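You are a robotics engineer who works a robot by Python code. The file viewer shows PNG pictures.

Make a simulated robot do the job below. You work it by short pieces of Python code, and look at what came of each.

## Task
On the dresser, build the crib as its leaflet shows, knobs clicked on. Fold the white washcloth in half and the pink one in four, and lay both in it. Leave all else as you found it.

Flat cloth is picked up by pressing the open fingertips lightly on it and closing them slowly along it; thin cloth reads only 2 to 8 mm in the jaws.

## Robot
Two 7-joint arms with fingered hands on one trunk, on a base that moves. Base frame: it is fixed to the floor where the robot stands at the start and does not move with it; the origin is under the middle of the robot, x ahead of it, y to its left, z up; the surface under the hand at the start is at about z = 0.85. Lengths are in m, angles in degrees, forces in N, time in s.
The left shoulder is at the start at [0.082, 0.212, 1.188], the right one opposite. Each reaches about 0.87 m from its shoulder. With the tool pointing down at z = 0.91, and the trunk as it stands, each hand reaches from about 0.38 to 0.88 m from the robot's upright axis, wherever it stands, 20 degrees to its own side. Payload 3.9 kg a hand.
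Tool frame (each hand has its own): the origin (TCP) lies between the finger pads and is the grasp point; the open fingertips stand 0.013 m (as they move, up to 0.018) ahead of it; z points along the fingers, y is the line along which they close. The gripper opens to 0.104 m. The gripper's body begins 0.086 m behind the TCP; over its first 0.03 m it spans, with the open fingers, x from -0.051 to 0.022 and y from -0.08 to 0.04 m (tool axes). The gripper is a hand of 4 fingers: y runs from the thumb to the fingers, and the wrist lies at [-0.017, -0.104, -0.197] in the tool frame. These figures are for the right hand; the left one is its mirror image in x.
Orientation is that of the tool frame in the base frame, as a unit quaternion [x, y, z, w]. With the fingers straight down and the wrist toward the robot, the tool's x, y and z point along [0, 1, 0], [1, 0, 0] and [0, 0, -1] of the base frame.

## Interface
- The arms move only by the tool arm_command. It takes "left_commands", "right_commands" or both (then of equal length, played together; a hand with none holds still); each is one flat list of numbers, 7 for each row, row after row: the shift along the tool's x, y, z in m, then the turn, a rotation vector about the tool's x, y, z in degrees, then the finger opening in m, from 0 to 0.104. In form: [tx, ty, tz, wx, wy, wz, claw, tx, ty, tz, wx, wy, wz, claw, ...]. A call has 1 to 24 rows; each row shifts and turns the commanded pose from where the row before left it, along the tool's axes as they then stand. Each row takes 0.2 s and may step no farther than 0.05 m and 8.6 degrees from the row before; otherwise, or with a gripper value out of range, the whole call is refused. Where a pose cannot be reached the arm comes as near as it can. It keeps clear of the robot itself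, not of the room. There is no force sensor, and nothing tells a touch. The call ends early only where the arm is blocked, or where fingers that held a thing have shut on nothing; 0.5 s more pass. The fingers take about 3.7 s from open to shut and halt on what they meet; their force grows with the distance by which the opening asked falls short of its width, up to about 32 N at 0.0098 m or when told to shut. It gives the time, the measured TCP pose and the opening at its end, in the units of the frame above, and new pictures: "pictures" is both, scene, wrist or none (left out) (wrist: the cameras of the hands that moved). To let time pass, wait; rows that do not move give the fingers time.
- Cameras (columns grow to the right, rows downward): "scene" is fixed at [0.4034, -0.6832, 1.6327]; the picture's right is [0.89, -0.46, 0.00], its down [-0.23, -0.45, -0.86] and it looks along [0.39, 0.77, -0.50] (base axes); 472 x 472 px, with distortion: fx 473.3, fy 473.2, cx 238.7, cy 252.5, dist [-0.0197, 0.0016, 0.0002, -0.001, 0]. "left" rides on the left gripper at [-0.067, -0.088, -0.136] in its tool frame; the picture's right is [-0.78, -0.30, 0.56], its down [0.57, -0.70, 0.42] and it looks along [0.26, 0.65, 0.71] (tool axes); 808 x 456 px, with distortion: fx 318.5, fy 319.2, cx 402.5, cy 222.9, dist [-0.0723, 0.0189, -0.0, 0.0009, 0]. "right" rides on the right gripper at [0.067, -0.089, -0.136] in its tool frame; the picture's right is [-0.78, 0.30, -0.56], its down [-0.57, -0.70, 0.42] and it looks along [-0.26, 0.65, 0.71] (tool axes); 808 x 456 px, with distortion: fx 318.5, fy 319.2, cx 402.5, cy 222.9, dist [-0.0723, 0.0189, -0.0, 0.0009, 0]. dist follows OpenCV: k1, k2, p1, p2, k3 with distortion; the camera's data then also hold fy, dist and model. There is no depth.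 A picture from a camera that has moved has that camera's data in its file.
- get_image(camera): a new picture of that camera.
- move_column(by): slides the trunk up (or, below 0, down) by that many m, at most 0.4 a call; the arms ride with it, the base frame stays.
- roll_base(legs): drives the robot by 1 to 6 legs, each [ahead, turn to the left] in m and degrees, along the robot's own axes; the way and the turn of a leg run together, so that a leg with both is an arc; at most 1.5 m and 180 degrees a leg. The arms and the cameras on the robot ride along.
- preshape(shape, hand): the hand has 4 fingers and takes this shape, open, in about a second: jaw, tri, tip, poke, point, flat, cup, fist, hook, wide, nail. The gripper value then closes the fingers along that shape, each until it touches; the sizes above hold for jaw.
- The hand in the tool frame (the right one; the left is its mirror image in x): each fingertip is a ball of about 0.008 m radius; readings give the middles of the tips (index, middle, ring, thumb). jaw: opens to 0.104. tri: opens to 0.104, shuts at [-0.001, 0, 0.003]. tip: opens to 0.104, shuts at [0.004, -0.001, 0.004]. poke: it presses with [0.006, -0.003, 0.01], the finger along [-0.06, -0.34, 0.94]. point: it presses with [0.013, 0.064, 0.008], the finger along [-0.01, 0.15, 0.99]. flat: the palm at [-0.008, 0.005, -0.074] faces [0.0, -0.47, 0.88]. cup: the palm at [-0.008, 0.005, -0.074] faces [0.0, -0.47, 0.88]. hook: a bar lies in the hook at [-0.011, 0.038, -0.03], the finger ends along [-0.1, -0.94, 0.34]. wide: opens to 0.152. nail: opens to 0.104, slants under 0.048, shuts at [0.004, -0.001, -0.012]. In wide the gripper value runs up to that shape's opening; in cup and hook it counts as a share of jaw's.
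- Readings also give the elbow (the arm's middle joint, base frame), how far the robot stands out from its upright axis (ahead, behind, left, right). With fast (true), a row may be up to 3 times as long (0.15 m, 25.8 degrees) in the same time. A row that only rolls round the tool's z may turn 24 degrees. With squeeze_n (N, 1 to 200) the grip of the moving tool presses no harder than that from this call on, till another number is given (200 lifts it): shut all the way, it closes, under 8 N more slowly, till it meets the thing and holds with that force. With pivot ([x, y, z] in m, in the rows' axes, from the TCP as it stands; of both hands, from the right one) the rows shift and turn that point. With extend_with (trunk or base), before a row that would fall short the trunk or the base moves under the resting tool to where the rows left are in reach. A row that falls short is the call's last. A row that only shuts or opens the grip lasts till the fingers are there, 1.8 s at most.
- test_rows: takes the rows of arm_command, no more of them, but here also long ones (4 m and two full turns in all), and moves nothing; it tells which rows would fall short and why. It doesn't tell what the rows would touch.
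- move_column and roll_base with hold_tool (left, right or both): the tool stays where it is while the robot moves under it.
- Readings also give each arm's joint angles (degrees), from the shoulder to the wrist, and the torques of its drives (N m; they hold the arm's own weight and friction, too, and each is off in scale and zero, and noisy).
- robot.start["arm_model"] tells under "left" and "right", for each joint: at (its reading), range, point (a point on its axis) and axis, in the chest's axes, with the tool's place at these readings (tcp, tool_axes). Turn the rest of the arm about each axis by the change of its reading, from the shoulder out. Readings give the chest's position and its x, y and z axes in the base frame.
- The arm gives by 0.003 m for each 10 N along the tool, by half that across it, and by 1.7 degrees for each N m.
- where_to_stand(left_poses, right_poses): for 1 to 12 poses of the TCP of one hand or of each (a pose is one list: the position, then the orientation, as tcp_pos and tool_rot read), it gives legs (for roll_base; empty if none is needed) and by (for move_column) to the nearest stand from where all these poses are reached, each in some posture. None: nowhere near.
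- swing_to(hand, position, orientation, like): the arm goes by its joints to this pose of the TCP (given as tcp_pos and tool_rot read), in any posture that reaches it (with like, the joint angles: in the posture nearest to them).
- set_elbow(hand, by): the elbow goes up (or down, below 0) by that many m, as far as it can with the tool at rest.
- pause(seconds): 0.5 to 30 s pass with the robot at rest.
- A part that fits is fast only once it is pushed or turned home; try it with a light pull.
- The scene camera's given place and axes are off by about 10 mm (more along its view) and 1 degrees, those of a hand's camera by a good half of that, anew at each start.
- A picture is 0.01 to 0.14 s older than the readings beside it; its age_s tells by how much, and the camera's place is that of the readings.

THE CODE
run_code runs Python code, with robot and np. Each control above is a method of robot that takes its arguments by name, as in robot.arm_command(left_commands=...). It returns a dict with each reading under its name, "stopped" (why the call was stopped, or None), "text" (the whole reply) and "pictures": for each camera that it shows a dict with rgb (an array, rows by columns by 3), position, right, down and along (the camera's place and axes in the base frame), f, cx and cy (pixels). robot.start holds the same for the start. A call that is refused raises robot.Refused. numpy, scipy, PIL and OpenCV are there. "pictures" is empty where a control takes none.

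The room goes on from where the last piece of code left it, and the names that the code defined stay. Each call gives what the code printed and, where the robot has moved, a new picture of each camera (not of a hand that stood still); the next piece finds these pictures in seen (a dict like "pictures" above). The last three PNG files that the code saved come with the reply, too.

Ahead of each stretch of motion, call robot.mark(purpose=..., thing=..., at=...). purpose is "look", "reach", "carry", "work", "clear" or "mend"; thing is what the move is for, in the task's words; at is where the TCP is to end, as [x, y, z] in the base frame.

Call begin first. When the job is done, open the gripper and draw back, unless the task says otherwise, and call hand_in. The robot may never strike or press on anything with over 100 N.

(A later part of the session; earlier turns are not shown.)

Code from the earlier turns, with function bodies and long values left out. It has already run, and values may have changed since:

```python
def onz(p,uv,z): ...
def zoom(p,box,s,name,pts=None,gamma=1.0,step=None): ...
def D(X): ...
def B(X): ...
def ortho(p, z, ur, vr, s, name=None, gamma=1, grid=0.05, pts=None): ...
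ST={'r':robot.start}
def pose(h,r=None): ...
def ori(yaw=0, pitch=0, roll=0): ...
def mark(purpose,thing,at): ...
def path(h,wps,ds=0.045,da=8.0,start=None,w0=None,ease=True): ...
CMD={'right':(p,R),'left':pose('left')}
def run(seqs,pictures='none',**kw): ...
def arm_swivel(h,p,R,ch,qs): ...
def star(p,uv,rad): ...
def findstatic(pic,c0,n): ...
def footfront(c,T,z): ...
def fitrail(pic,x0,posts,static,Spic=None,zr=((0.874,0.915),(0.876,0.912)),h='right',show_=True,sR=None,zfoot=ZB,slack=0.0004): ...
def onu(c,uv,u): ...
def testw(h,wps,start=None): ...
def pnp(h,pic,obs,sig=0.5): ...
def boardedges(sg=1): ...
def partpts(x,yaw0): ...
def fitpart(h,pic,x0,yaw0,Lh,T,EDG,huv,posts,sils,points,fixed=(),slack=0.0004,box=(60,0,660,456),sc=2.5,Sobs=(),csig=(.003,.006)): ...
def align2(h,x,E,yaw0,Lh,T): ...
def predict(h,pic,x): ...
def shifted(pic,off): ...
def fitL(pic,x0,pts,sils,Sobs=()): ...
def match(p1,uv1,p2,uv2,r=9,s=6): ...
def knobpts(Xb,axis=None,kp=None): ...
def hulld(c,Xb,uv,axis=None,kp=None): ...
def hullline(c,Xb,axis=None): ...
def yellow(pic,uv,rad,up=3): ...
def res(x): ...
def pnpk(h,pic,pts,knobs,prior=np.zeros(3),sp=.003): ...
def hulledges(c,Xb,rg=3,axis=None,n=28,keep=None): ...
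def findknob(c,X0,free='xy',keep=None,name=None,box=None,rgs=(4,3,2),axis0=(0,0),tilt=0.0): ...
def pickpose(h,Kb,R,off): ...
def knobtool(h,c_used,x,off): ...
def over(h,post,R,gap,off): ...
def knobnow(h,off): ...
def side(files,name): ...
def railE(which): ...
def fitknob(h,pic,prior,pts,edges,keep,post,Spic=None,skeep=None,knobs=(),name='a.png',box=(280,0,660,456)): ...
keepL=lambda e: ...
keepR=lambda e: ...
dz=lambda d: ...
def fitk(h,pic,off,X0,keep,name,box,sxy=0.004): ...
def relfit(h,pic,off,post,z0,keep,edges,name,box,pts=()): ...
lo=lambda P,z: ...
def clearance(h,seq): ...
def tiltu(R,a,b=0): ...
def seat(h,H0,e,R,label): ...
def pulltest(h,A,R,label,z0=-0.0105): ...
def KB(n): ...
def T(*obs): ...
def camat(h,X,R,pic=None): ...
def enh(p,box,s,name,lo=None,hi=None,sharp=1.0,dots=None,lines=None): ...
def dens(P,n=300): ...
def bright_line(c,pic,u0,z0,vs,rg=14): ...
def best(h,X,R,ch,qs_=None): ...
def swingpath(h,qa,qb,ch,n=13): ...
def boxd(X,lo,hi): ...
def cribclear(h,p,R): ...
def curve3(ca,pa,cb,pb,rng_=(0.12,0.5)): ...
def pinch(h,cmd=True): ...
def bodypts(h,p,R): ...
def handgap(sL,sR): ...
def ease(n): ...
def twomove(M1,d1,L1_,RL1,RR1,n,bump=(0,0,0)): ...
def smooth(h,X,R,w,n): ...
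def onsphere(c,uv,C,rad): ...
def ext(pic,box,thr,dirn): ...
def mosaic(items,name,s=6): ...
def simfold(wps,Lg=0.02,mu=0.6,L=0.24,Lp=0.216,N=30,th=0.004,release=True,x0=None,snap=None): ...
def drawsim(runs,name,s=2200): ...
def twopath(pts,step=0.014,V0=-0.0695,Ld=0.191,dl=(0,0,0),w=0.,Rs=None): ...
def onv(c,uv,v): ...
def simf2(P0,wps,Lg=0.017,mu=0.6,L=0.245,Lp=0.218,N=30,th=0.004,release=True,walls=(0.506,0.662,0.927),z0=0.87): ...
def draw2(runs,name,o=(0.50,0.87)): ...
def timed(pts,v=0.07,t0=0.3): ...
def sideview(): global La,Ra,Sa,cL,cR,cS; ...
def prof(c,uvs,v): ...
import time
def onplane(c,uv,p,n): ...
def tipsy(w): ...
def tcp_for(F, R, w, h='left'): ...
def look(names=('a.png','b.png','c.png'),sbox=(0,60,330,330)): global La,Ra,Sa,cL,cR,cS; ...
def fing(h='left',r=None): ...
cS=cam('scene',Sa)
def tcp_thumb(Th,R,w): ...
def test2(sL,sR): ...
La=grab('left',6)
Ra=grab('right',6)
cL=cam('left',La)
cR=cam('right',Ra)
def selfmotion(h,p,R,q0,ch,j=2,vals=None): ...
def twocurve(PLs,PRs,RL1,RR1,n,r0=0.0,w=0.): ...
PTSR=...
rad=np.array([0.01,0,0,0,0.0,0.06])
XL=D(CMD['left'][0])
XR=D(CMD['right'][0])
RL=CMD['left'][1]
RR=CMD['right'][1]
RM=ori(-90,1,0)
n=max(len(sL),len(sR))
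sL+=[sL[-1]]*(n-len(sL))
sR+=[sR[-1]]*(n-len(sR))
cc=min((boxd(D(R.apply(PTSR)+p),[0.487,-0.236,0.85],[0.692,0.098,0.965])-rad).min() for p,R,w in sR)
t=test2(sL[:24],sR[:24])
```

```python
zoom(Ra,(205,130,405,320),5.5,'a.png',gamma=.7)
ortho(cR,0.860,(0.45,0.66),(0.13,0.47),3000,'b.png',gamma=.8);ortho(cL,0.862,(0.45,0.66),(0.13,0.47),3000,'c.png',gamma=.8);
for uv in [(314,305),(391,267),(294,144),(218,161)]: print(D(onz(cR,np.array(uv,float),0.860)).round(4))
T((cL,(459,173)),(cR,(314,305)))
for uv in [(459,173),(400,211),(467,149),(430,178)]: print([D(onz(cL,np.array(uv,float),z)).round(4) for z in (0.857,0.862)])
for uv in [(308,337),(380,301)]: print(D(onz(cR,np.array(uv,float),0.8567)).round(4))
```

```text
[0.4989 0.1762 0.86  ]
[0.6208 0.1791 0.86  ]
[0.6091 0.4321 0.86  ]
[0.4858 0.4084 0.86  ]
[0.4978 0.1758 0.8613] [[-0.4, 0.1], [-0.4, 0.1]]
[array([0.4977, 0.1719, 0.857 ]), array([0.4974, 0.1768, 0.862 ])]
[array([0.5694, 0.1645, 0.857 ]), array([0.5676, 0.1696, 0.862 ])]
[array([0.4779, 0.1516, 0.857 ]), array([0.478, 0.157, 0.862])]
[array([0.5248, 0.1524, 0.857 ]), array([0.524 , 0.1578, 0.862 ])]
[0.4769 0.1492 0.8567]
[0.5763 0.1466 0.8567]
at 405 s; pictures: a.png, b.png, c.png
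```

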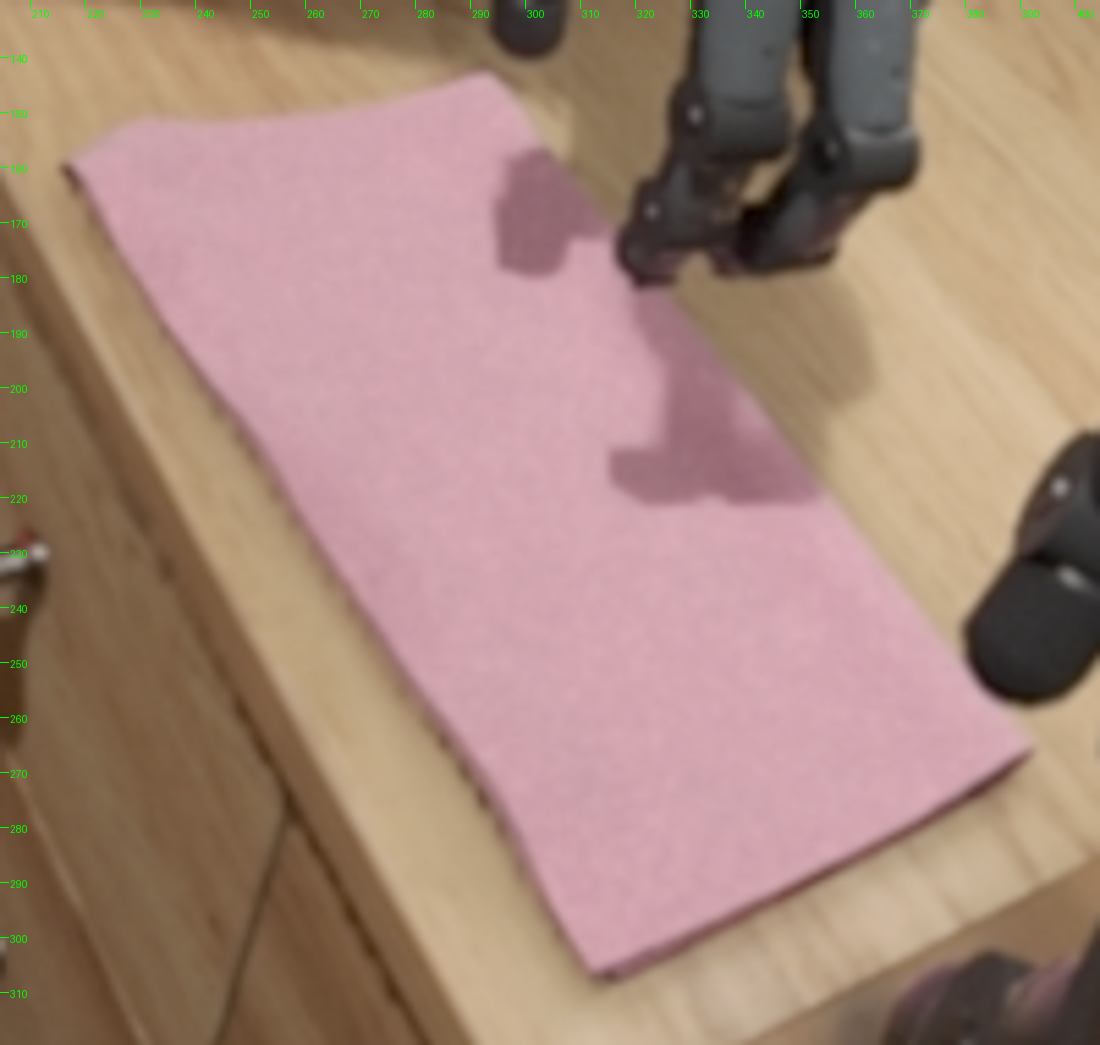

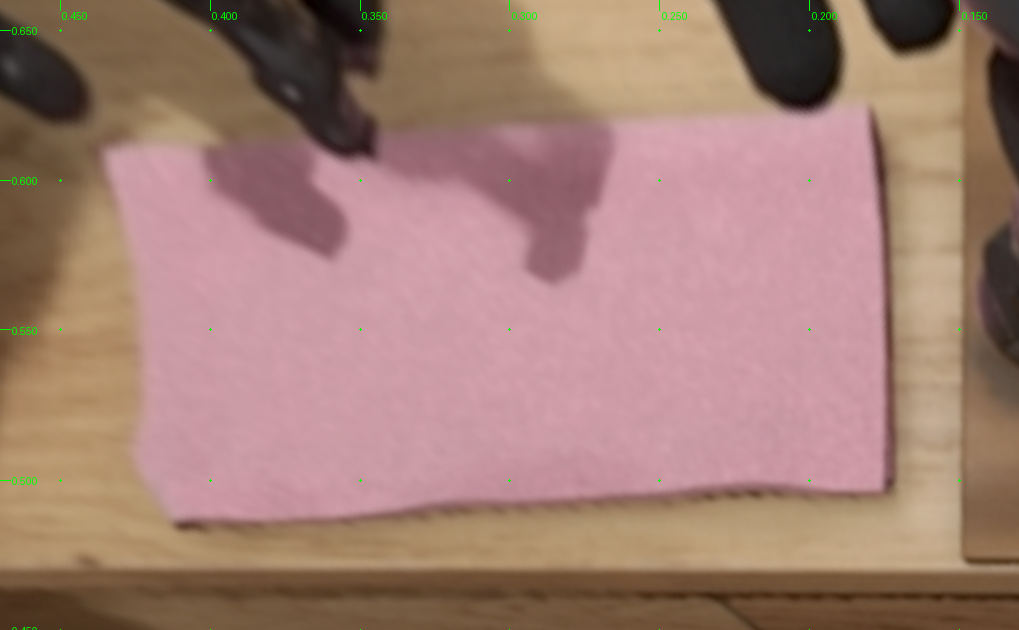

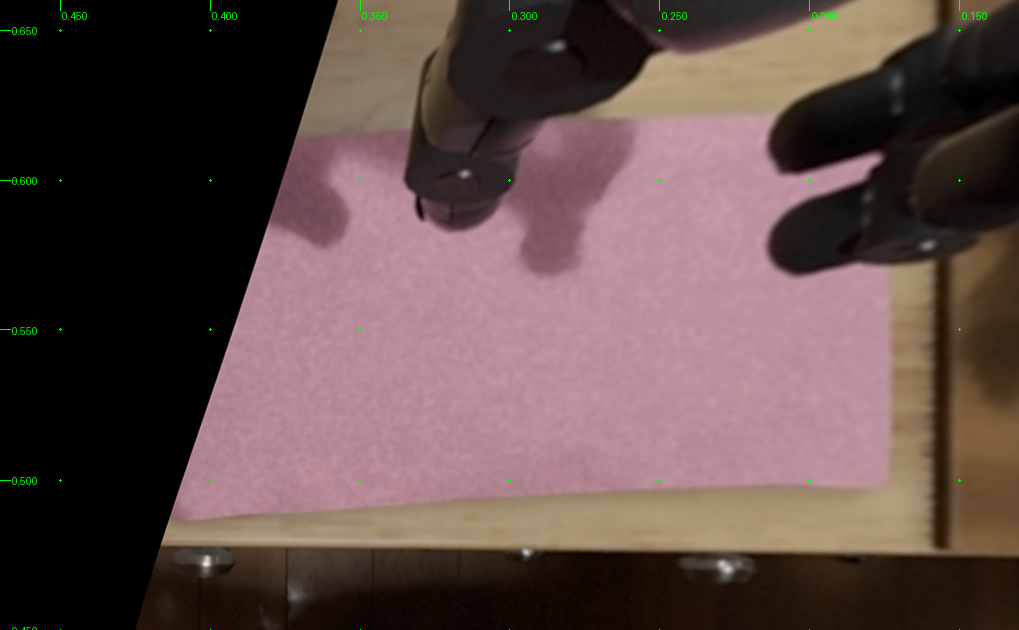

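```python
RM=ori(-87.2,0.7,0); XM=np.array([0.560,0.2975,0.8745])
sL=path('left',[(XM+[0,0,0.025],RM,0.06),(XM+[0,0,0.006],RM,0.06)],ds=0.018)+[(B(XM+[0,0,0.003]),RM,0.06),(B(XM),RM,0.06)]
mark('reach','pink washcloth',XM)
t0=ST['r']['left_joint torques']; r=run({'left':sL}); print(t0,r['left_joint torques'],r['left_fingertips'])
look(sbox=(0,180,270,400)); zoom(La,(250,60,750,456),2.4,'a.png',gamma=.7); zoom(Ra,(205,130,405,320),5.5,'b.png',gamma=.7)
```

```text
left at [0.5579 0.2976 0.8735] err mm [-2.1  0.1 -1. ] deg [-0.22 -0.02 -0.06] w 0.0588 q [22.0, 55.3, -36.4, 80.3, 99.5, -65.7, -83.2] elb [0.25 0.43 1.21] t 406.6
[17.26, 14.18, 11.81, 4.64, 0.03, 0.1, -0.07] [16.53, 13.17, 10.1, 5.64, 0.0, 0.12, 0.0] [[-0.0096, 0.0369, 0.0045], [0.0114, 0.0368, 0.0043], [0.03, -0.0062, -0.054], [0.002, -0.0385, 0.003]]
at 407 s; pictures: scene, left, c.png, a.png, b.png
```

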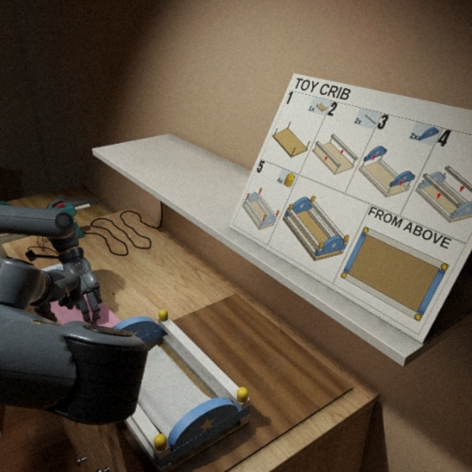

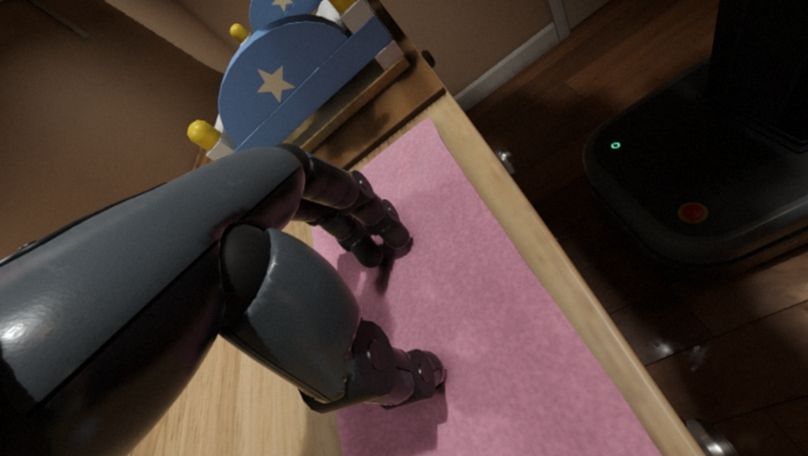

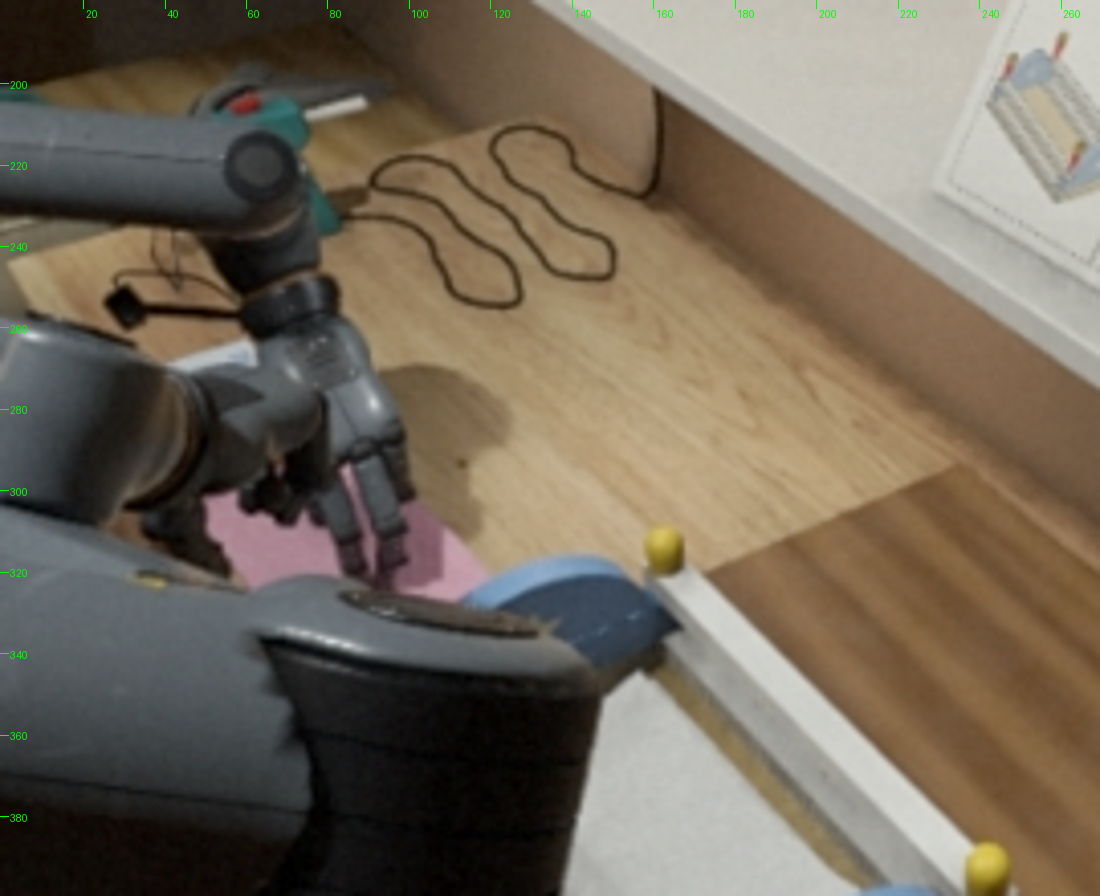

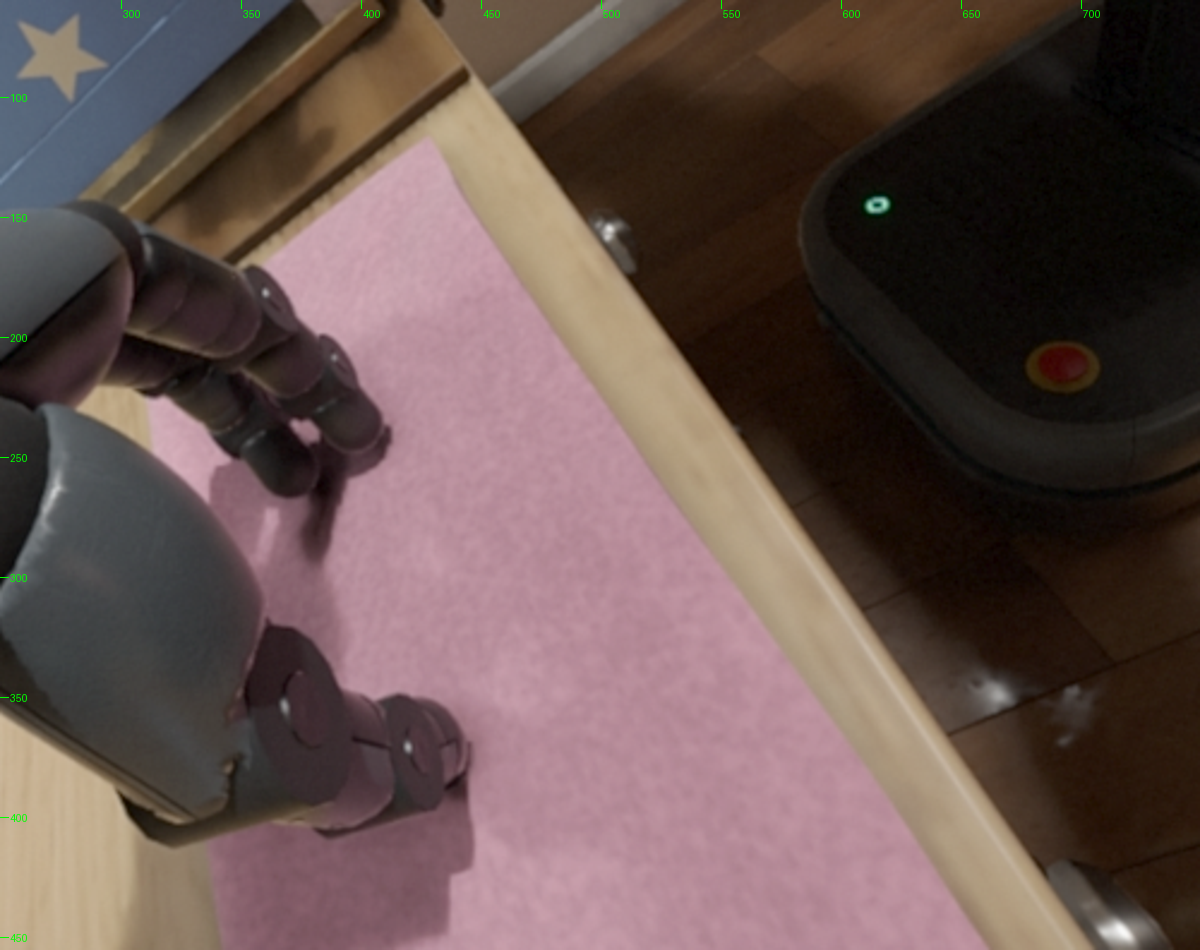

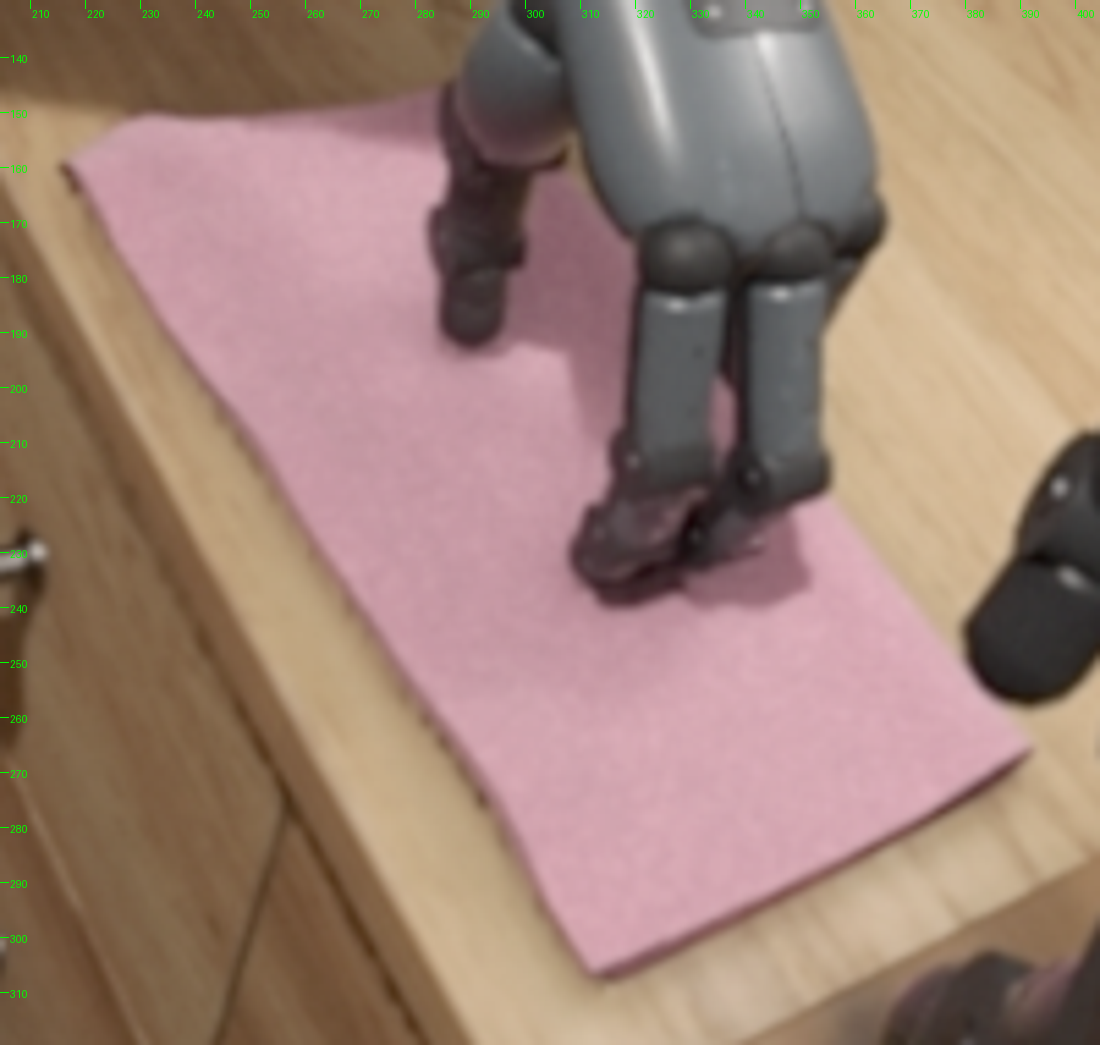

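```python
for i in range(3):
    XM=XM-[0,0,0.002]
    r=run({'left':[(B(XM),RM,0.06)]}); e=D(pose('left')[0])[2]-XM[2]; print(XM,round(e*1000,1),r['left_joint torques'],r['left_fingertips'])
    if e>-0.0003: break
```

```text
left at [0.5579 0.2978 0.8719] err mm [-2.1  0.3 -0.6] deg [-0.22 -0.02 -0.06] w 0.0588 q [22.1, 55.0, -36.4, 79.9, 99.4, -65.7, -83.4] elb [0.25 0.43 1.21] t 407.2
[0.56   0.2975 0.8725] -0.6 [16.98, 13.12, 9.94, 5.35, 0.01, 0.02, -0.04] [[-0.0096, 0.0369, 0.0045], [0.0114, 0.0368, 0.0043], [0.03, -0.0062, -0.054], [0.002, -0.0385, 0.003]]
left at [0.558  0.2978 0.8707] err mm [-2.   0.3  0.2] deg [-0.22 -0.02 -0.06] w 0.0591 q [22.1, 54.8, -36.5, 79.5, 99.4, -65.7, -83.6] elb [0.25 0.43 1.21] t 407.7
[0.56   0.2975 0.8705] 0.2 [16.69, 12.66, 8.91, 4.76, -0.1, 0.04, -0.09] [[-0.0096, 0.0369, 0.0045], [0.0114, 0.0368, 0.0043], [0.03, -0.0062, -0.054], [0.0003, -0.0387, 0.0025]]
at 408 s; pictures: scene
```

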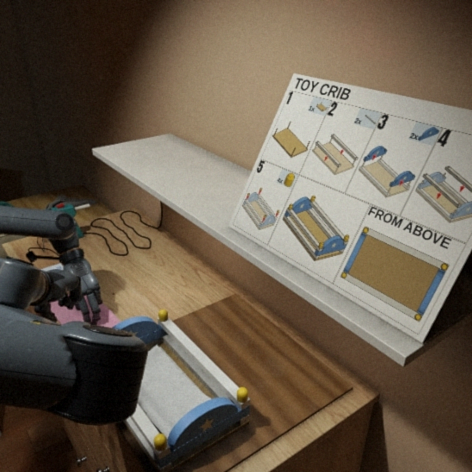

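```python
XM=XM-[0,0,0.0007]
mark('work','pink washcloth',XM)
r=run({'left':[(B(XM),RM,float(w)) for w in (0.06,0.056,0.052,0.048,0.044,0.04)]}); print(r['left_joint torques'],r['left_fingertips'])
look(sbox=(0,180,270,400)); zoom(La,(250,60,750,456),2.4,'a.png',gamma=.7); zoom(Ra,(205,130,405,320),5.5,'b.png',gamma=.7)
```

```text
left at [0.5578 0.2974 0.8702] err mm [-2.2 -0.1  0.4] deg [-0.34 -0.01 -0.06] w 0.0252 q [22.1, 54.7, -36.5, 79.4, 99.4, -65.7, -83.7] elb [0.25 0.43 1.21] t 410.3
[16.06, 14.33, 9.46, 4.83, -0.27, 0.03, -0.06] [[-0.0075, 0.0196, 0.003], [0.011, 0.0198, 0.0021], [0.03, -0.0067, -0.0601], [-0.0003, -0.0119, 0.0014]]
at 410 s; pictures: scene, left, c.png, a.png, b.png
```

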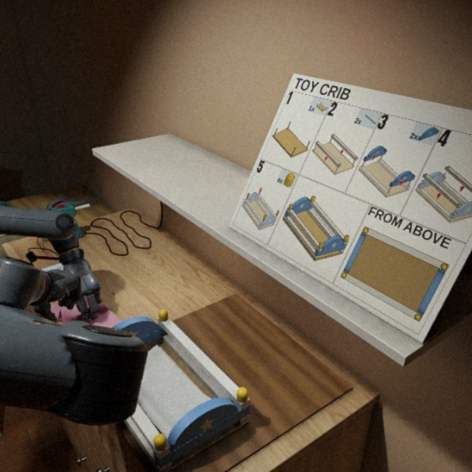

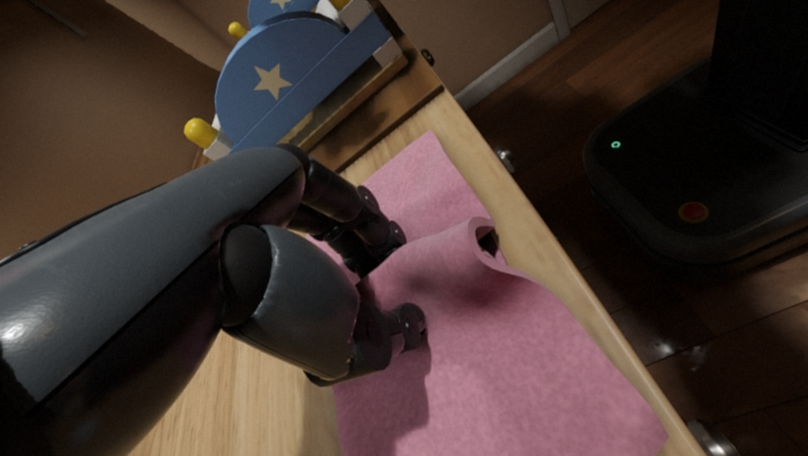

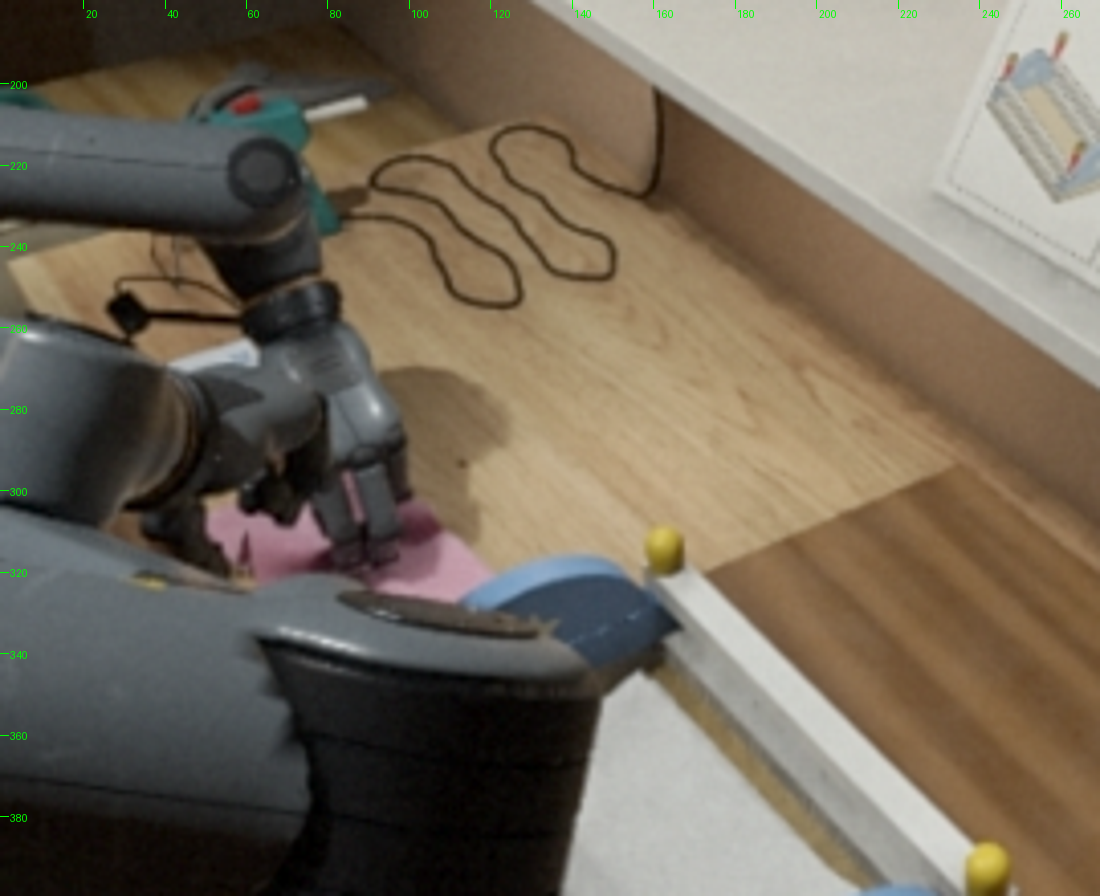

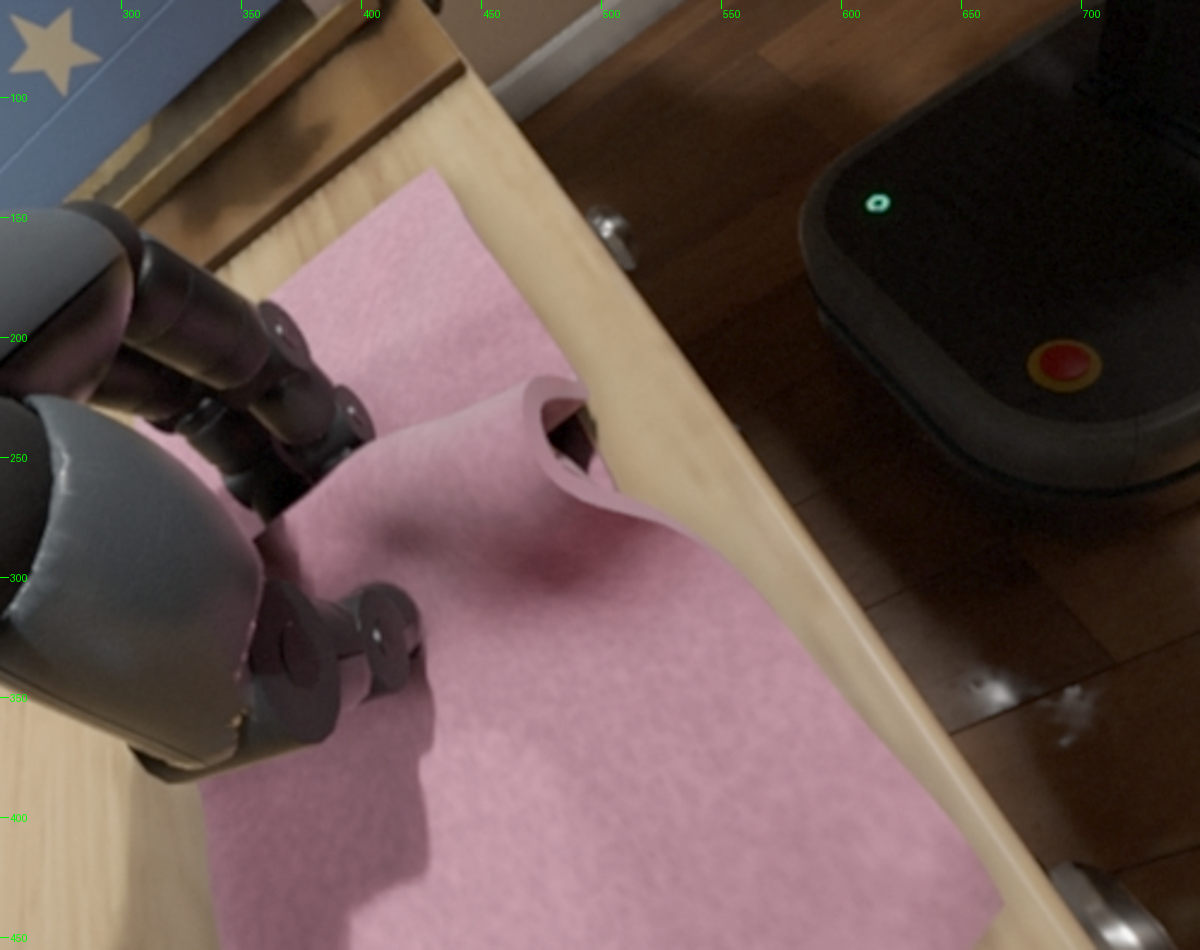

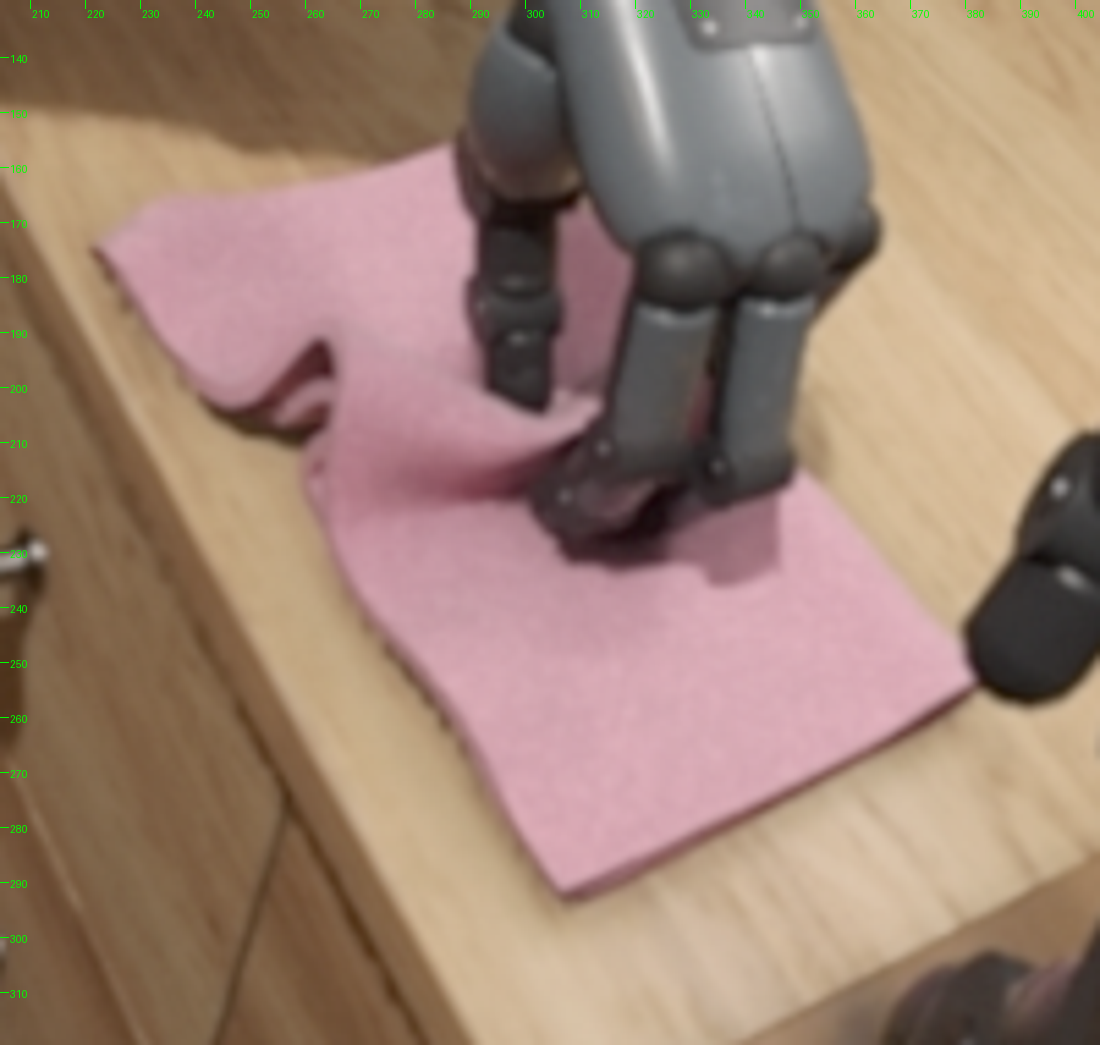

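```python
r=run({'left':[(B(XM+[0,0,0.0005]),RM,0.0)]},squeeze_n=20); print(r['left_fingertips'],r['left_gripper_width'])
X2=XM+[0.002,0,0.03]
r=run({'left':smooth('left',X2,RM,0.,5)}); print(r['left_fingertips'],r['left_gripper_width'])
look(sbox=(0,180,270,400)); zoom(La,(250,60,750,456),2.4,'a.png',gamma=.7); zoom(Ra,(205,130,405,320),5.5,'b.png',gamma=.7)
```

```text
left at [0.5578 0.2979 0.8703] err mm [-2.2  0.4  0. ] deg [-0.22 -0.02 -0.06] w 0.0147 q [22.1, 54.8, -36.5, 79.4, 99.4, -65.7, -83.7] elb [0.25 0.43 1.21] t 411.3
[[-0.008, 0.0133, 0.0035], [0.0101, 0.0136, 0.0019], [0.0303, -0.0048, -0.0628], [-0.0002, -0.0081, 0.0003]] 0.0147
left at [0.5602 0.298  0.8991] err mm [-1.8  0.5 -0.7] deg [-0.22 -0.02 -0.06] w 0.0093 q [22.5, 58.6, -36.2, 84.2, 101.2, -66.1, -80.5] elb [0.24 0.44 1.22] t 412.7
[[-0.0078, 0.0124, 0.0036], [0.0109, 0.0123, 0.0034], [0.0302, -0.0049, -0.0653], [-0.0003, -0.0078, 0.0008]] 0.0093
at 413 s; pictures: scene, left, c.png, a.png, b.png
```

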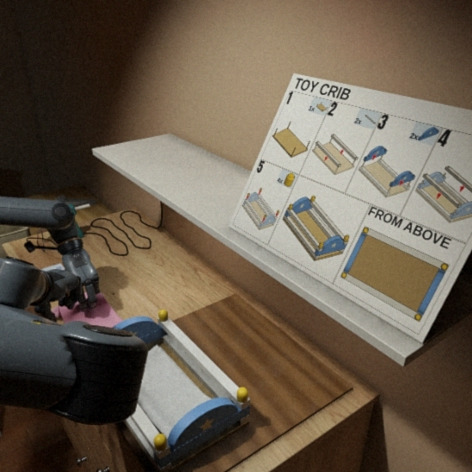

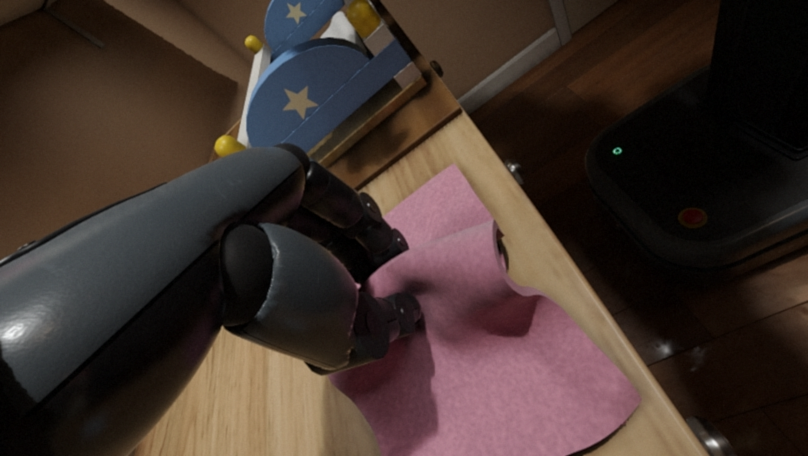

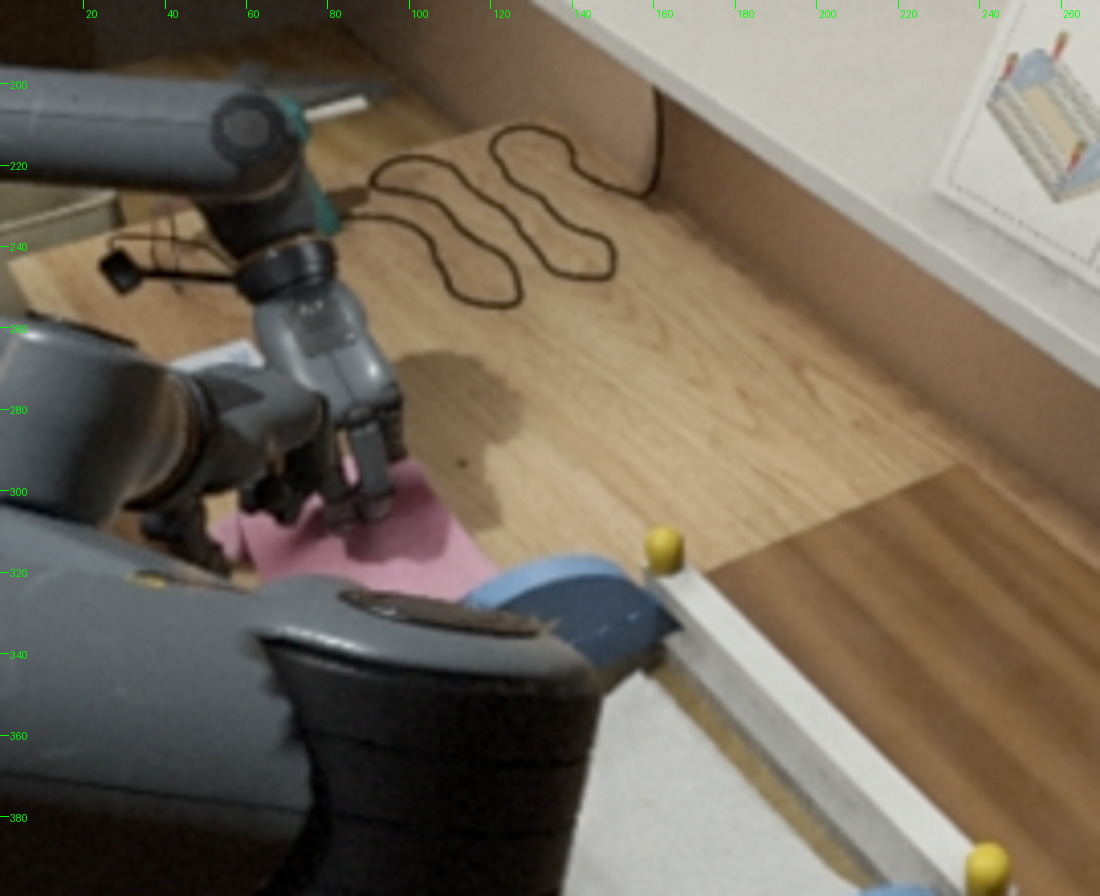

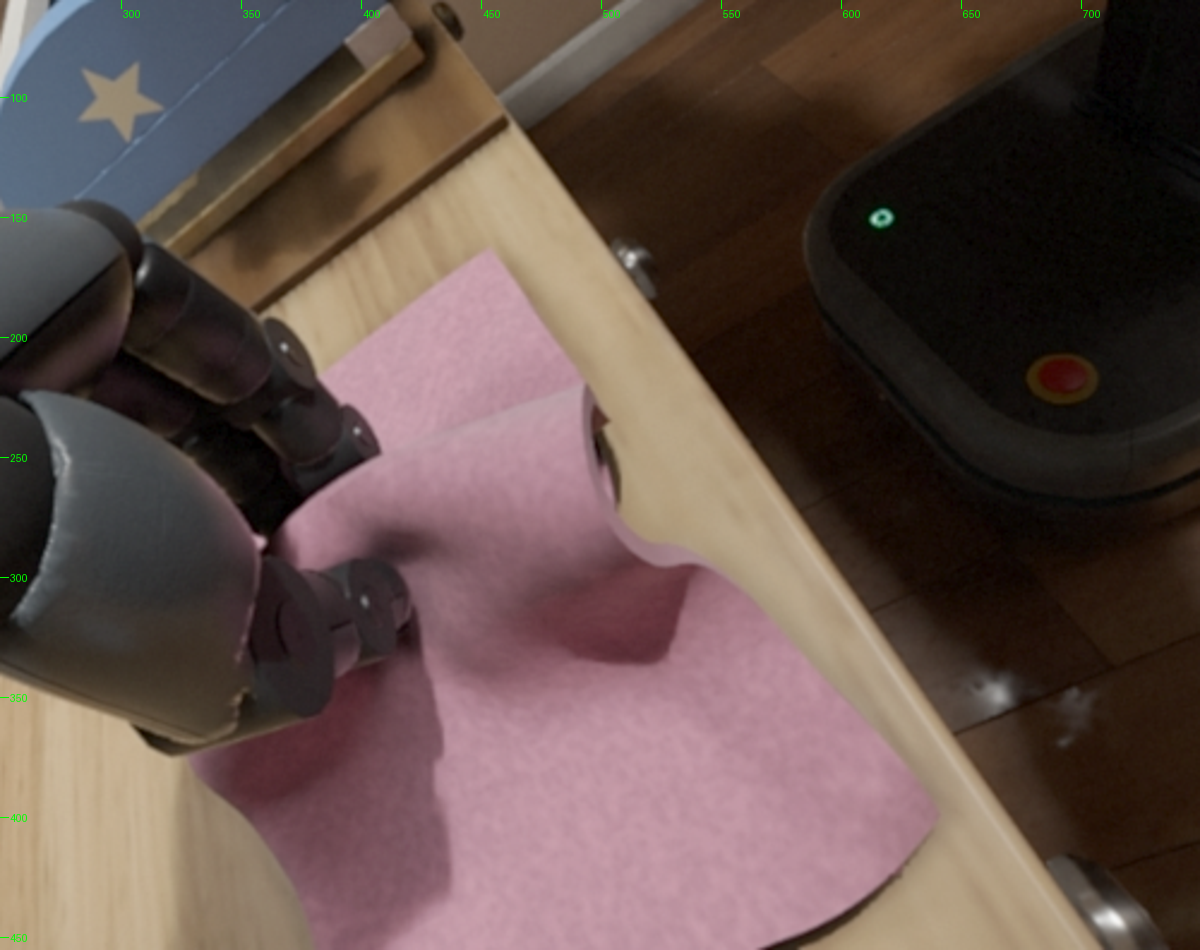

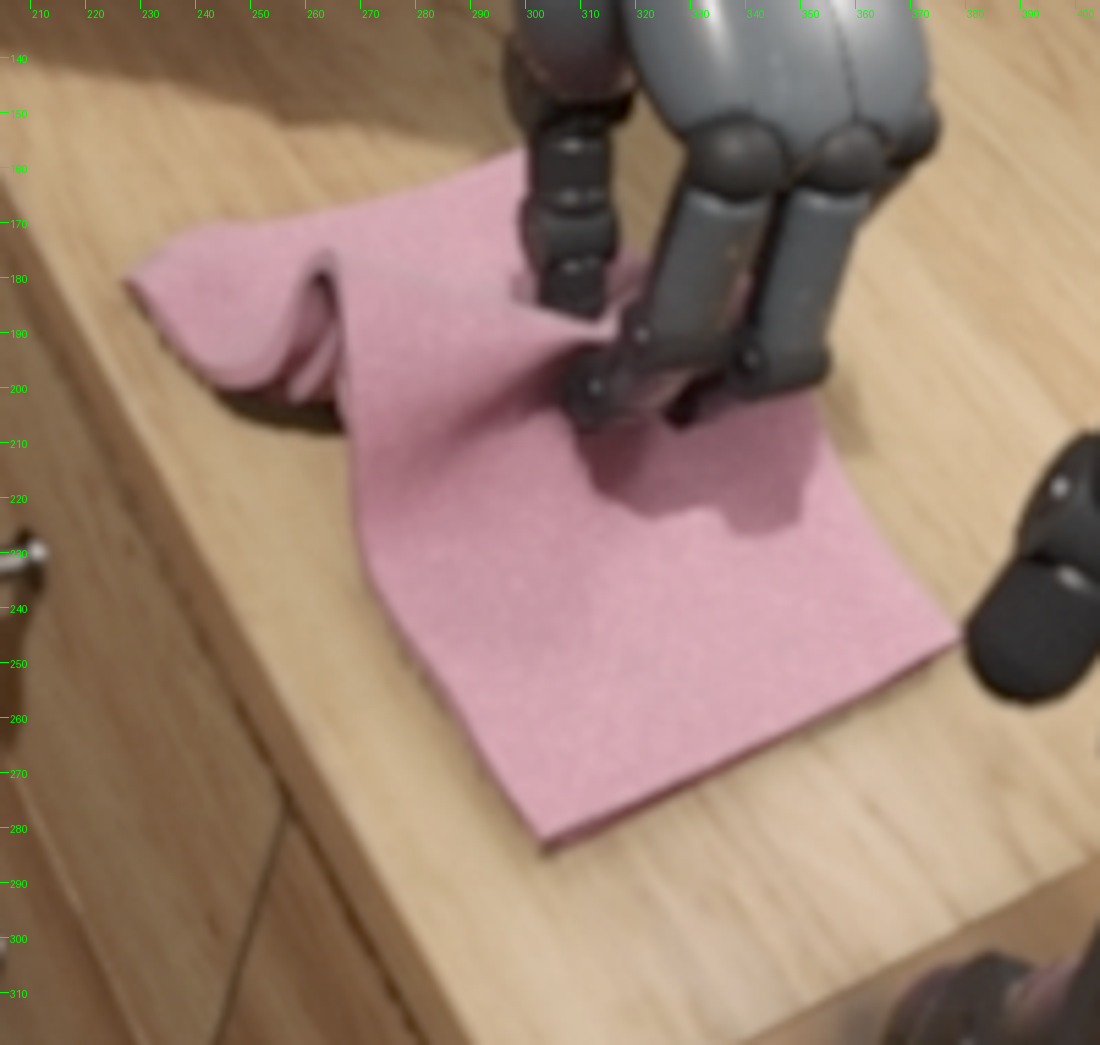

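```python
look()
```

```text
at 413 s; pictures: a.png, b.png, c.png
```

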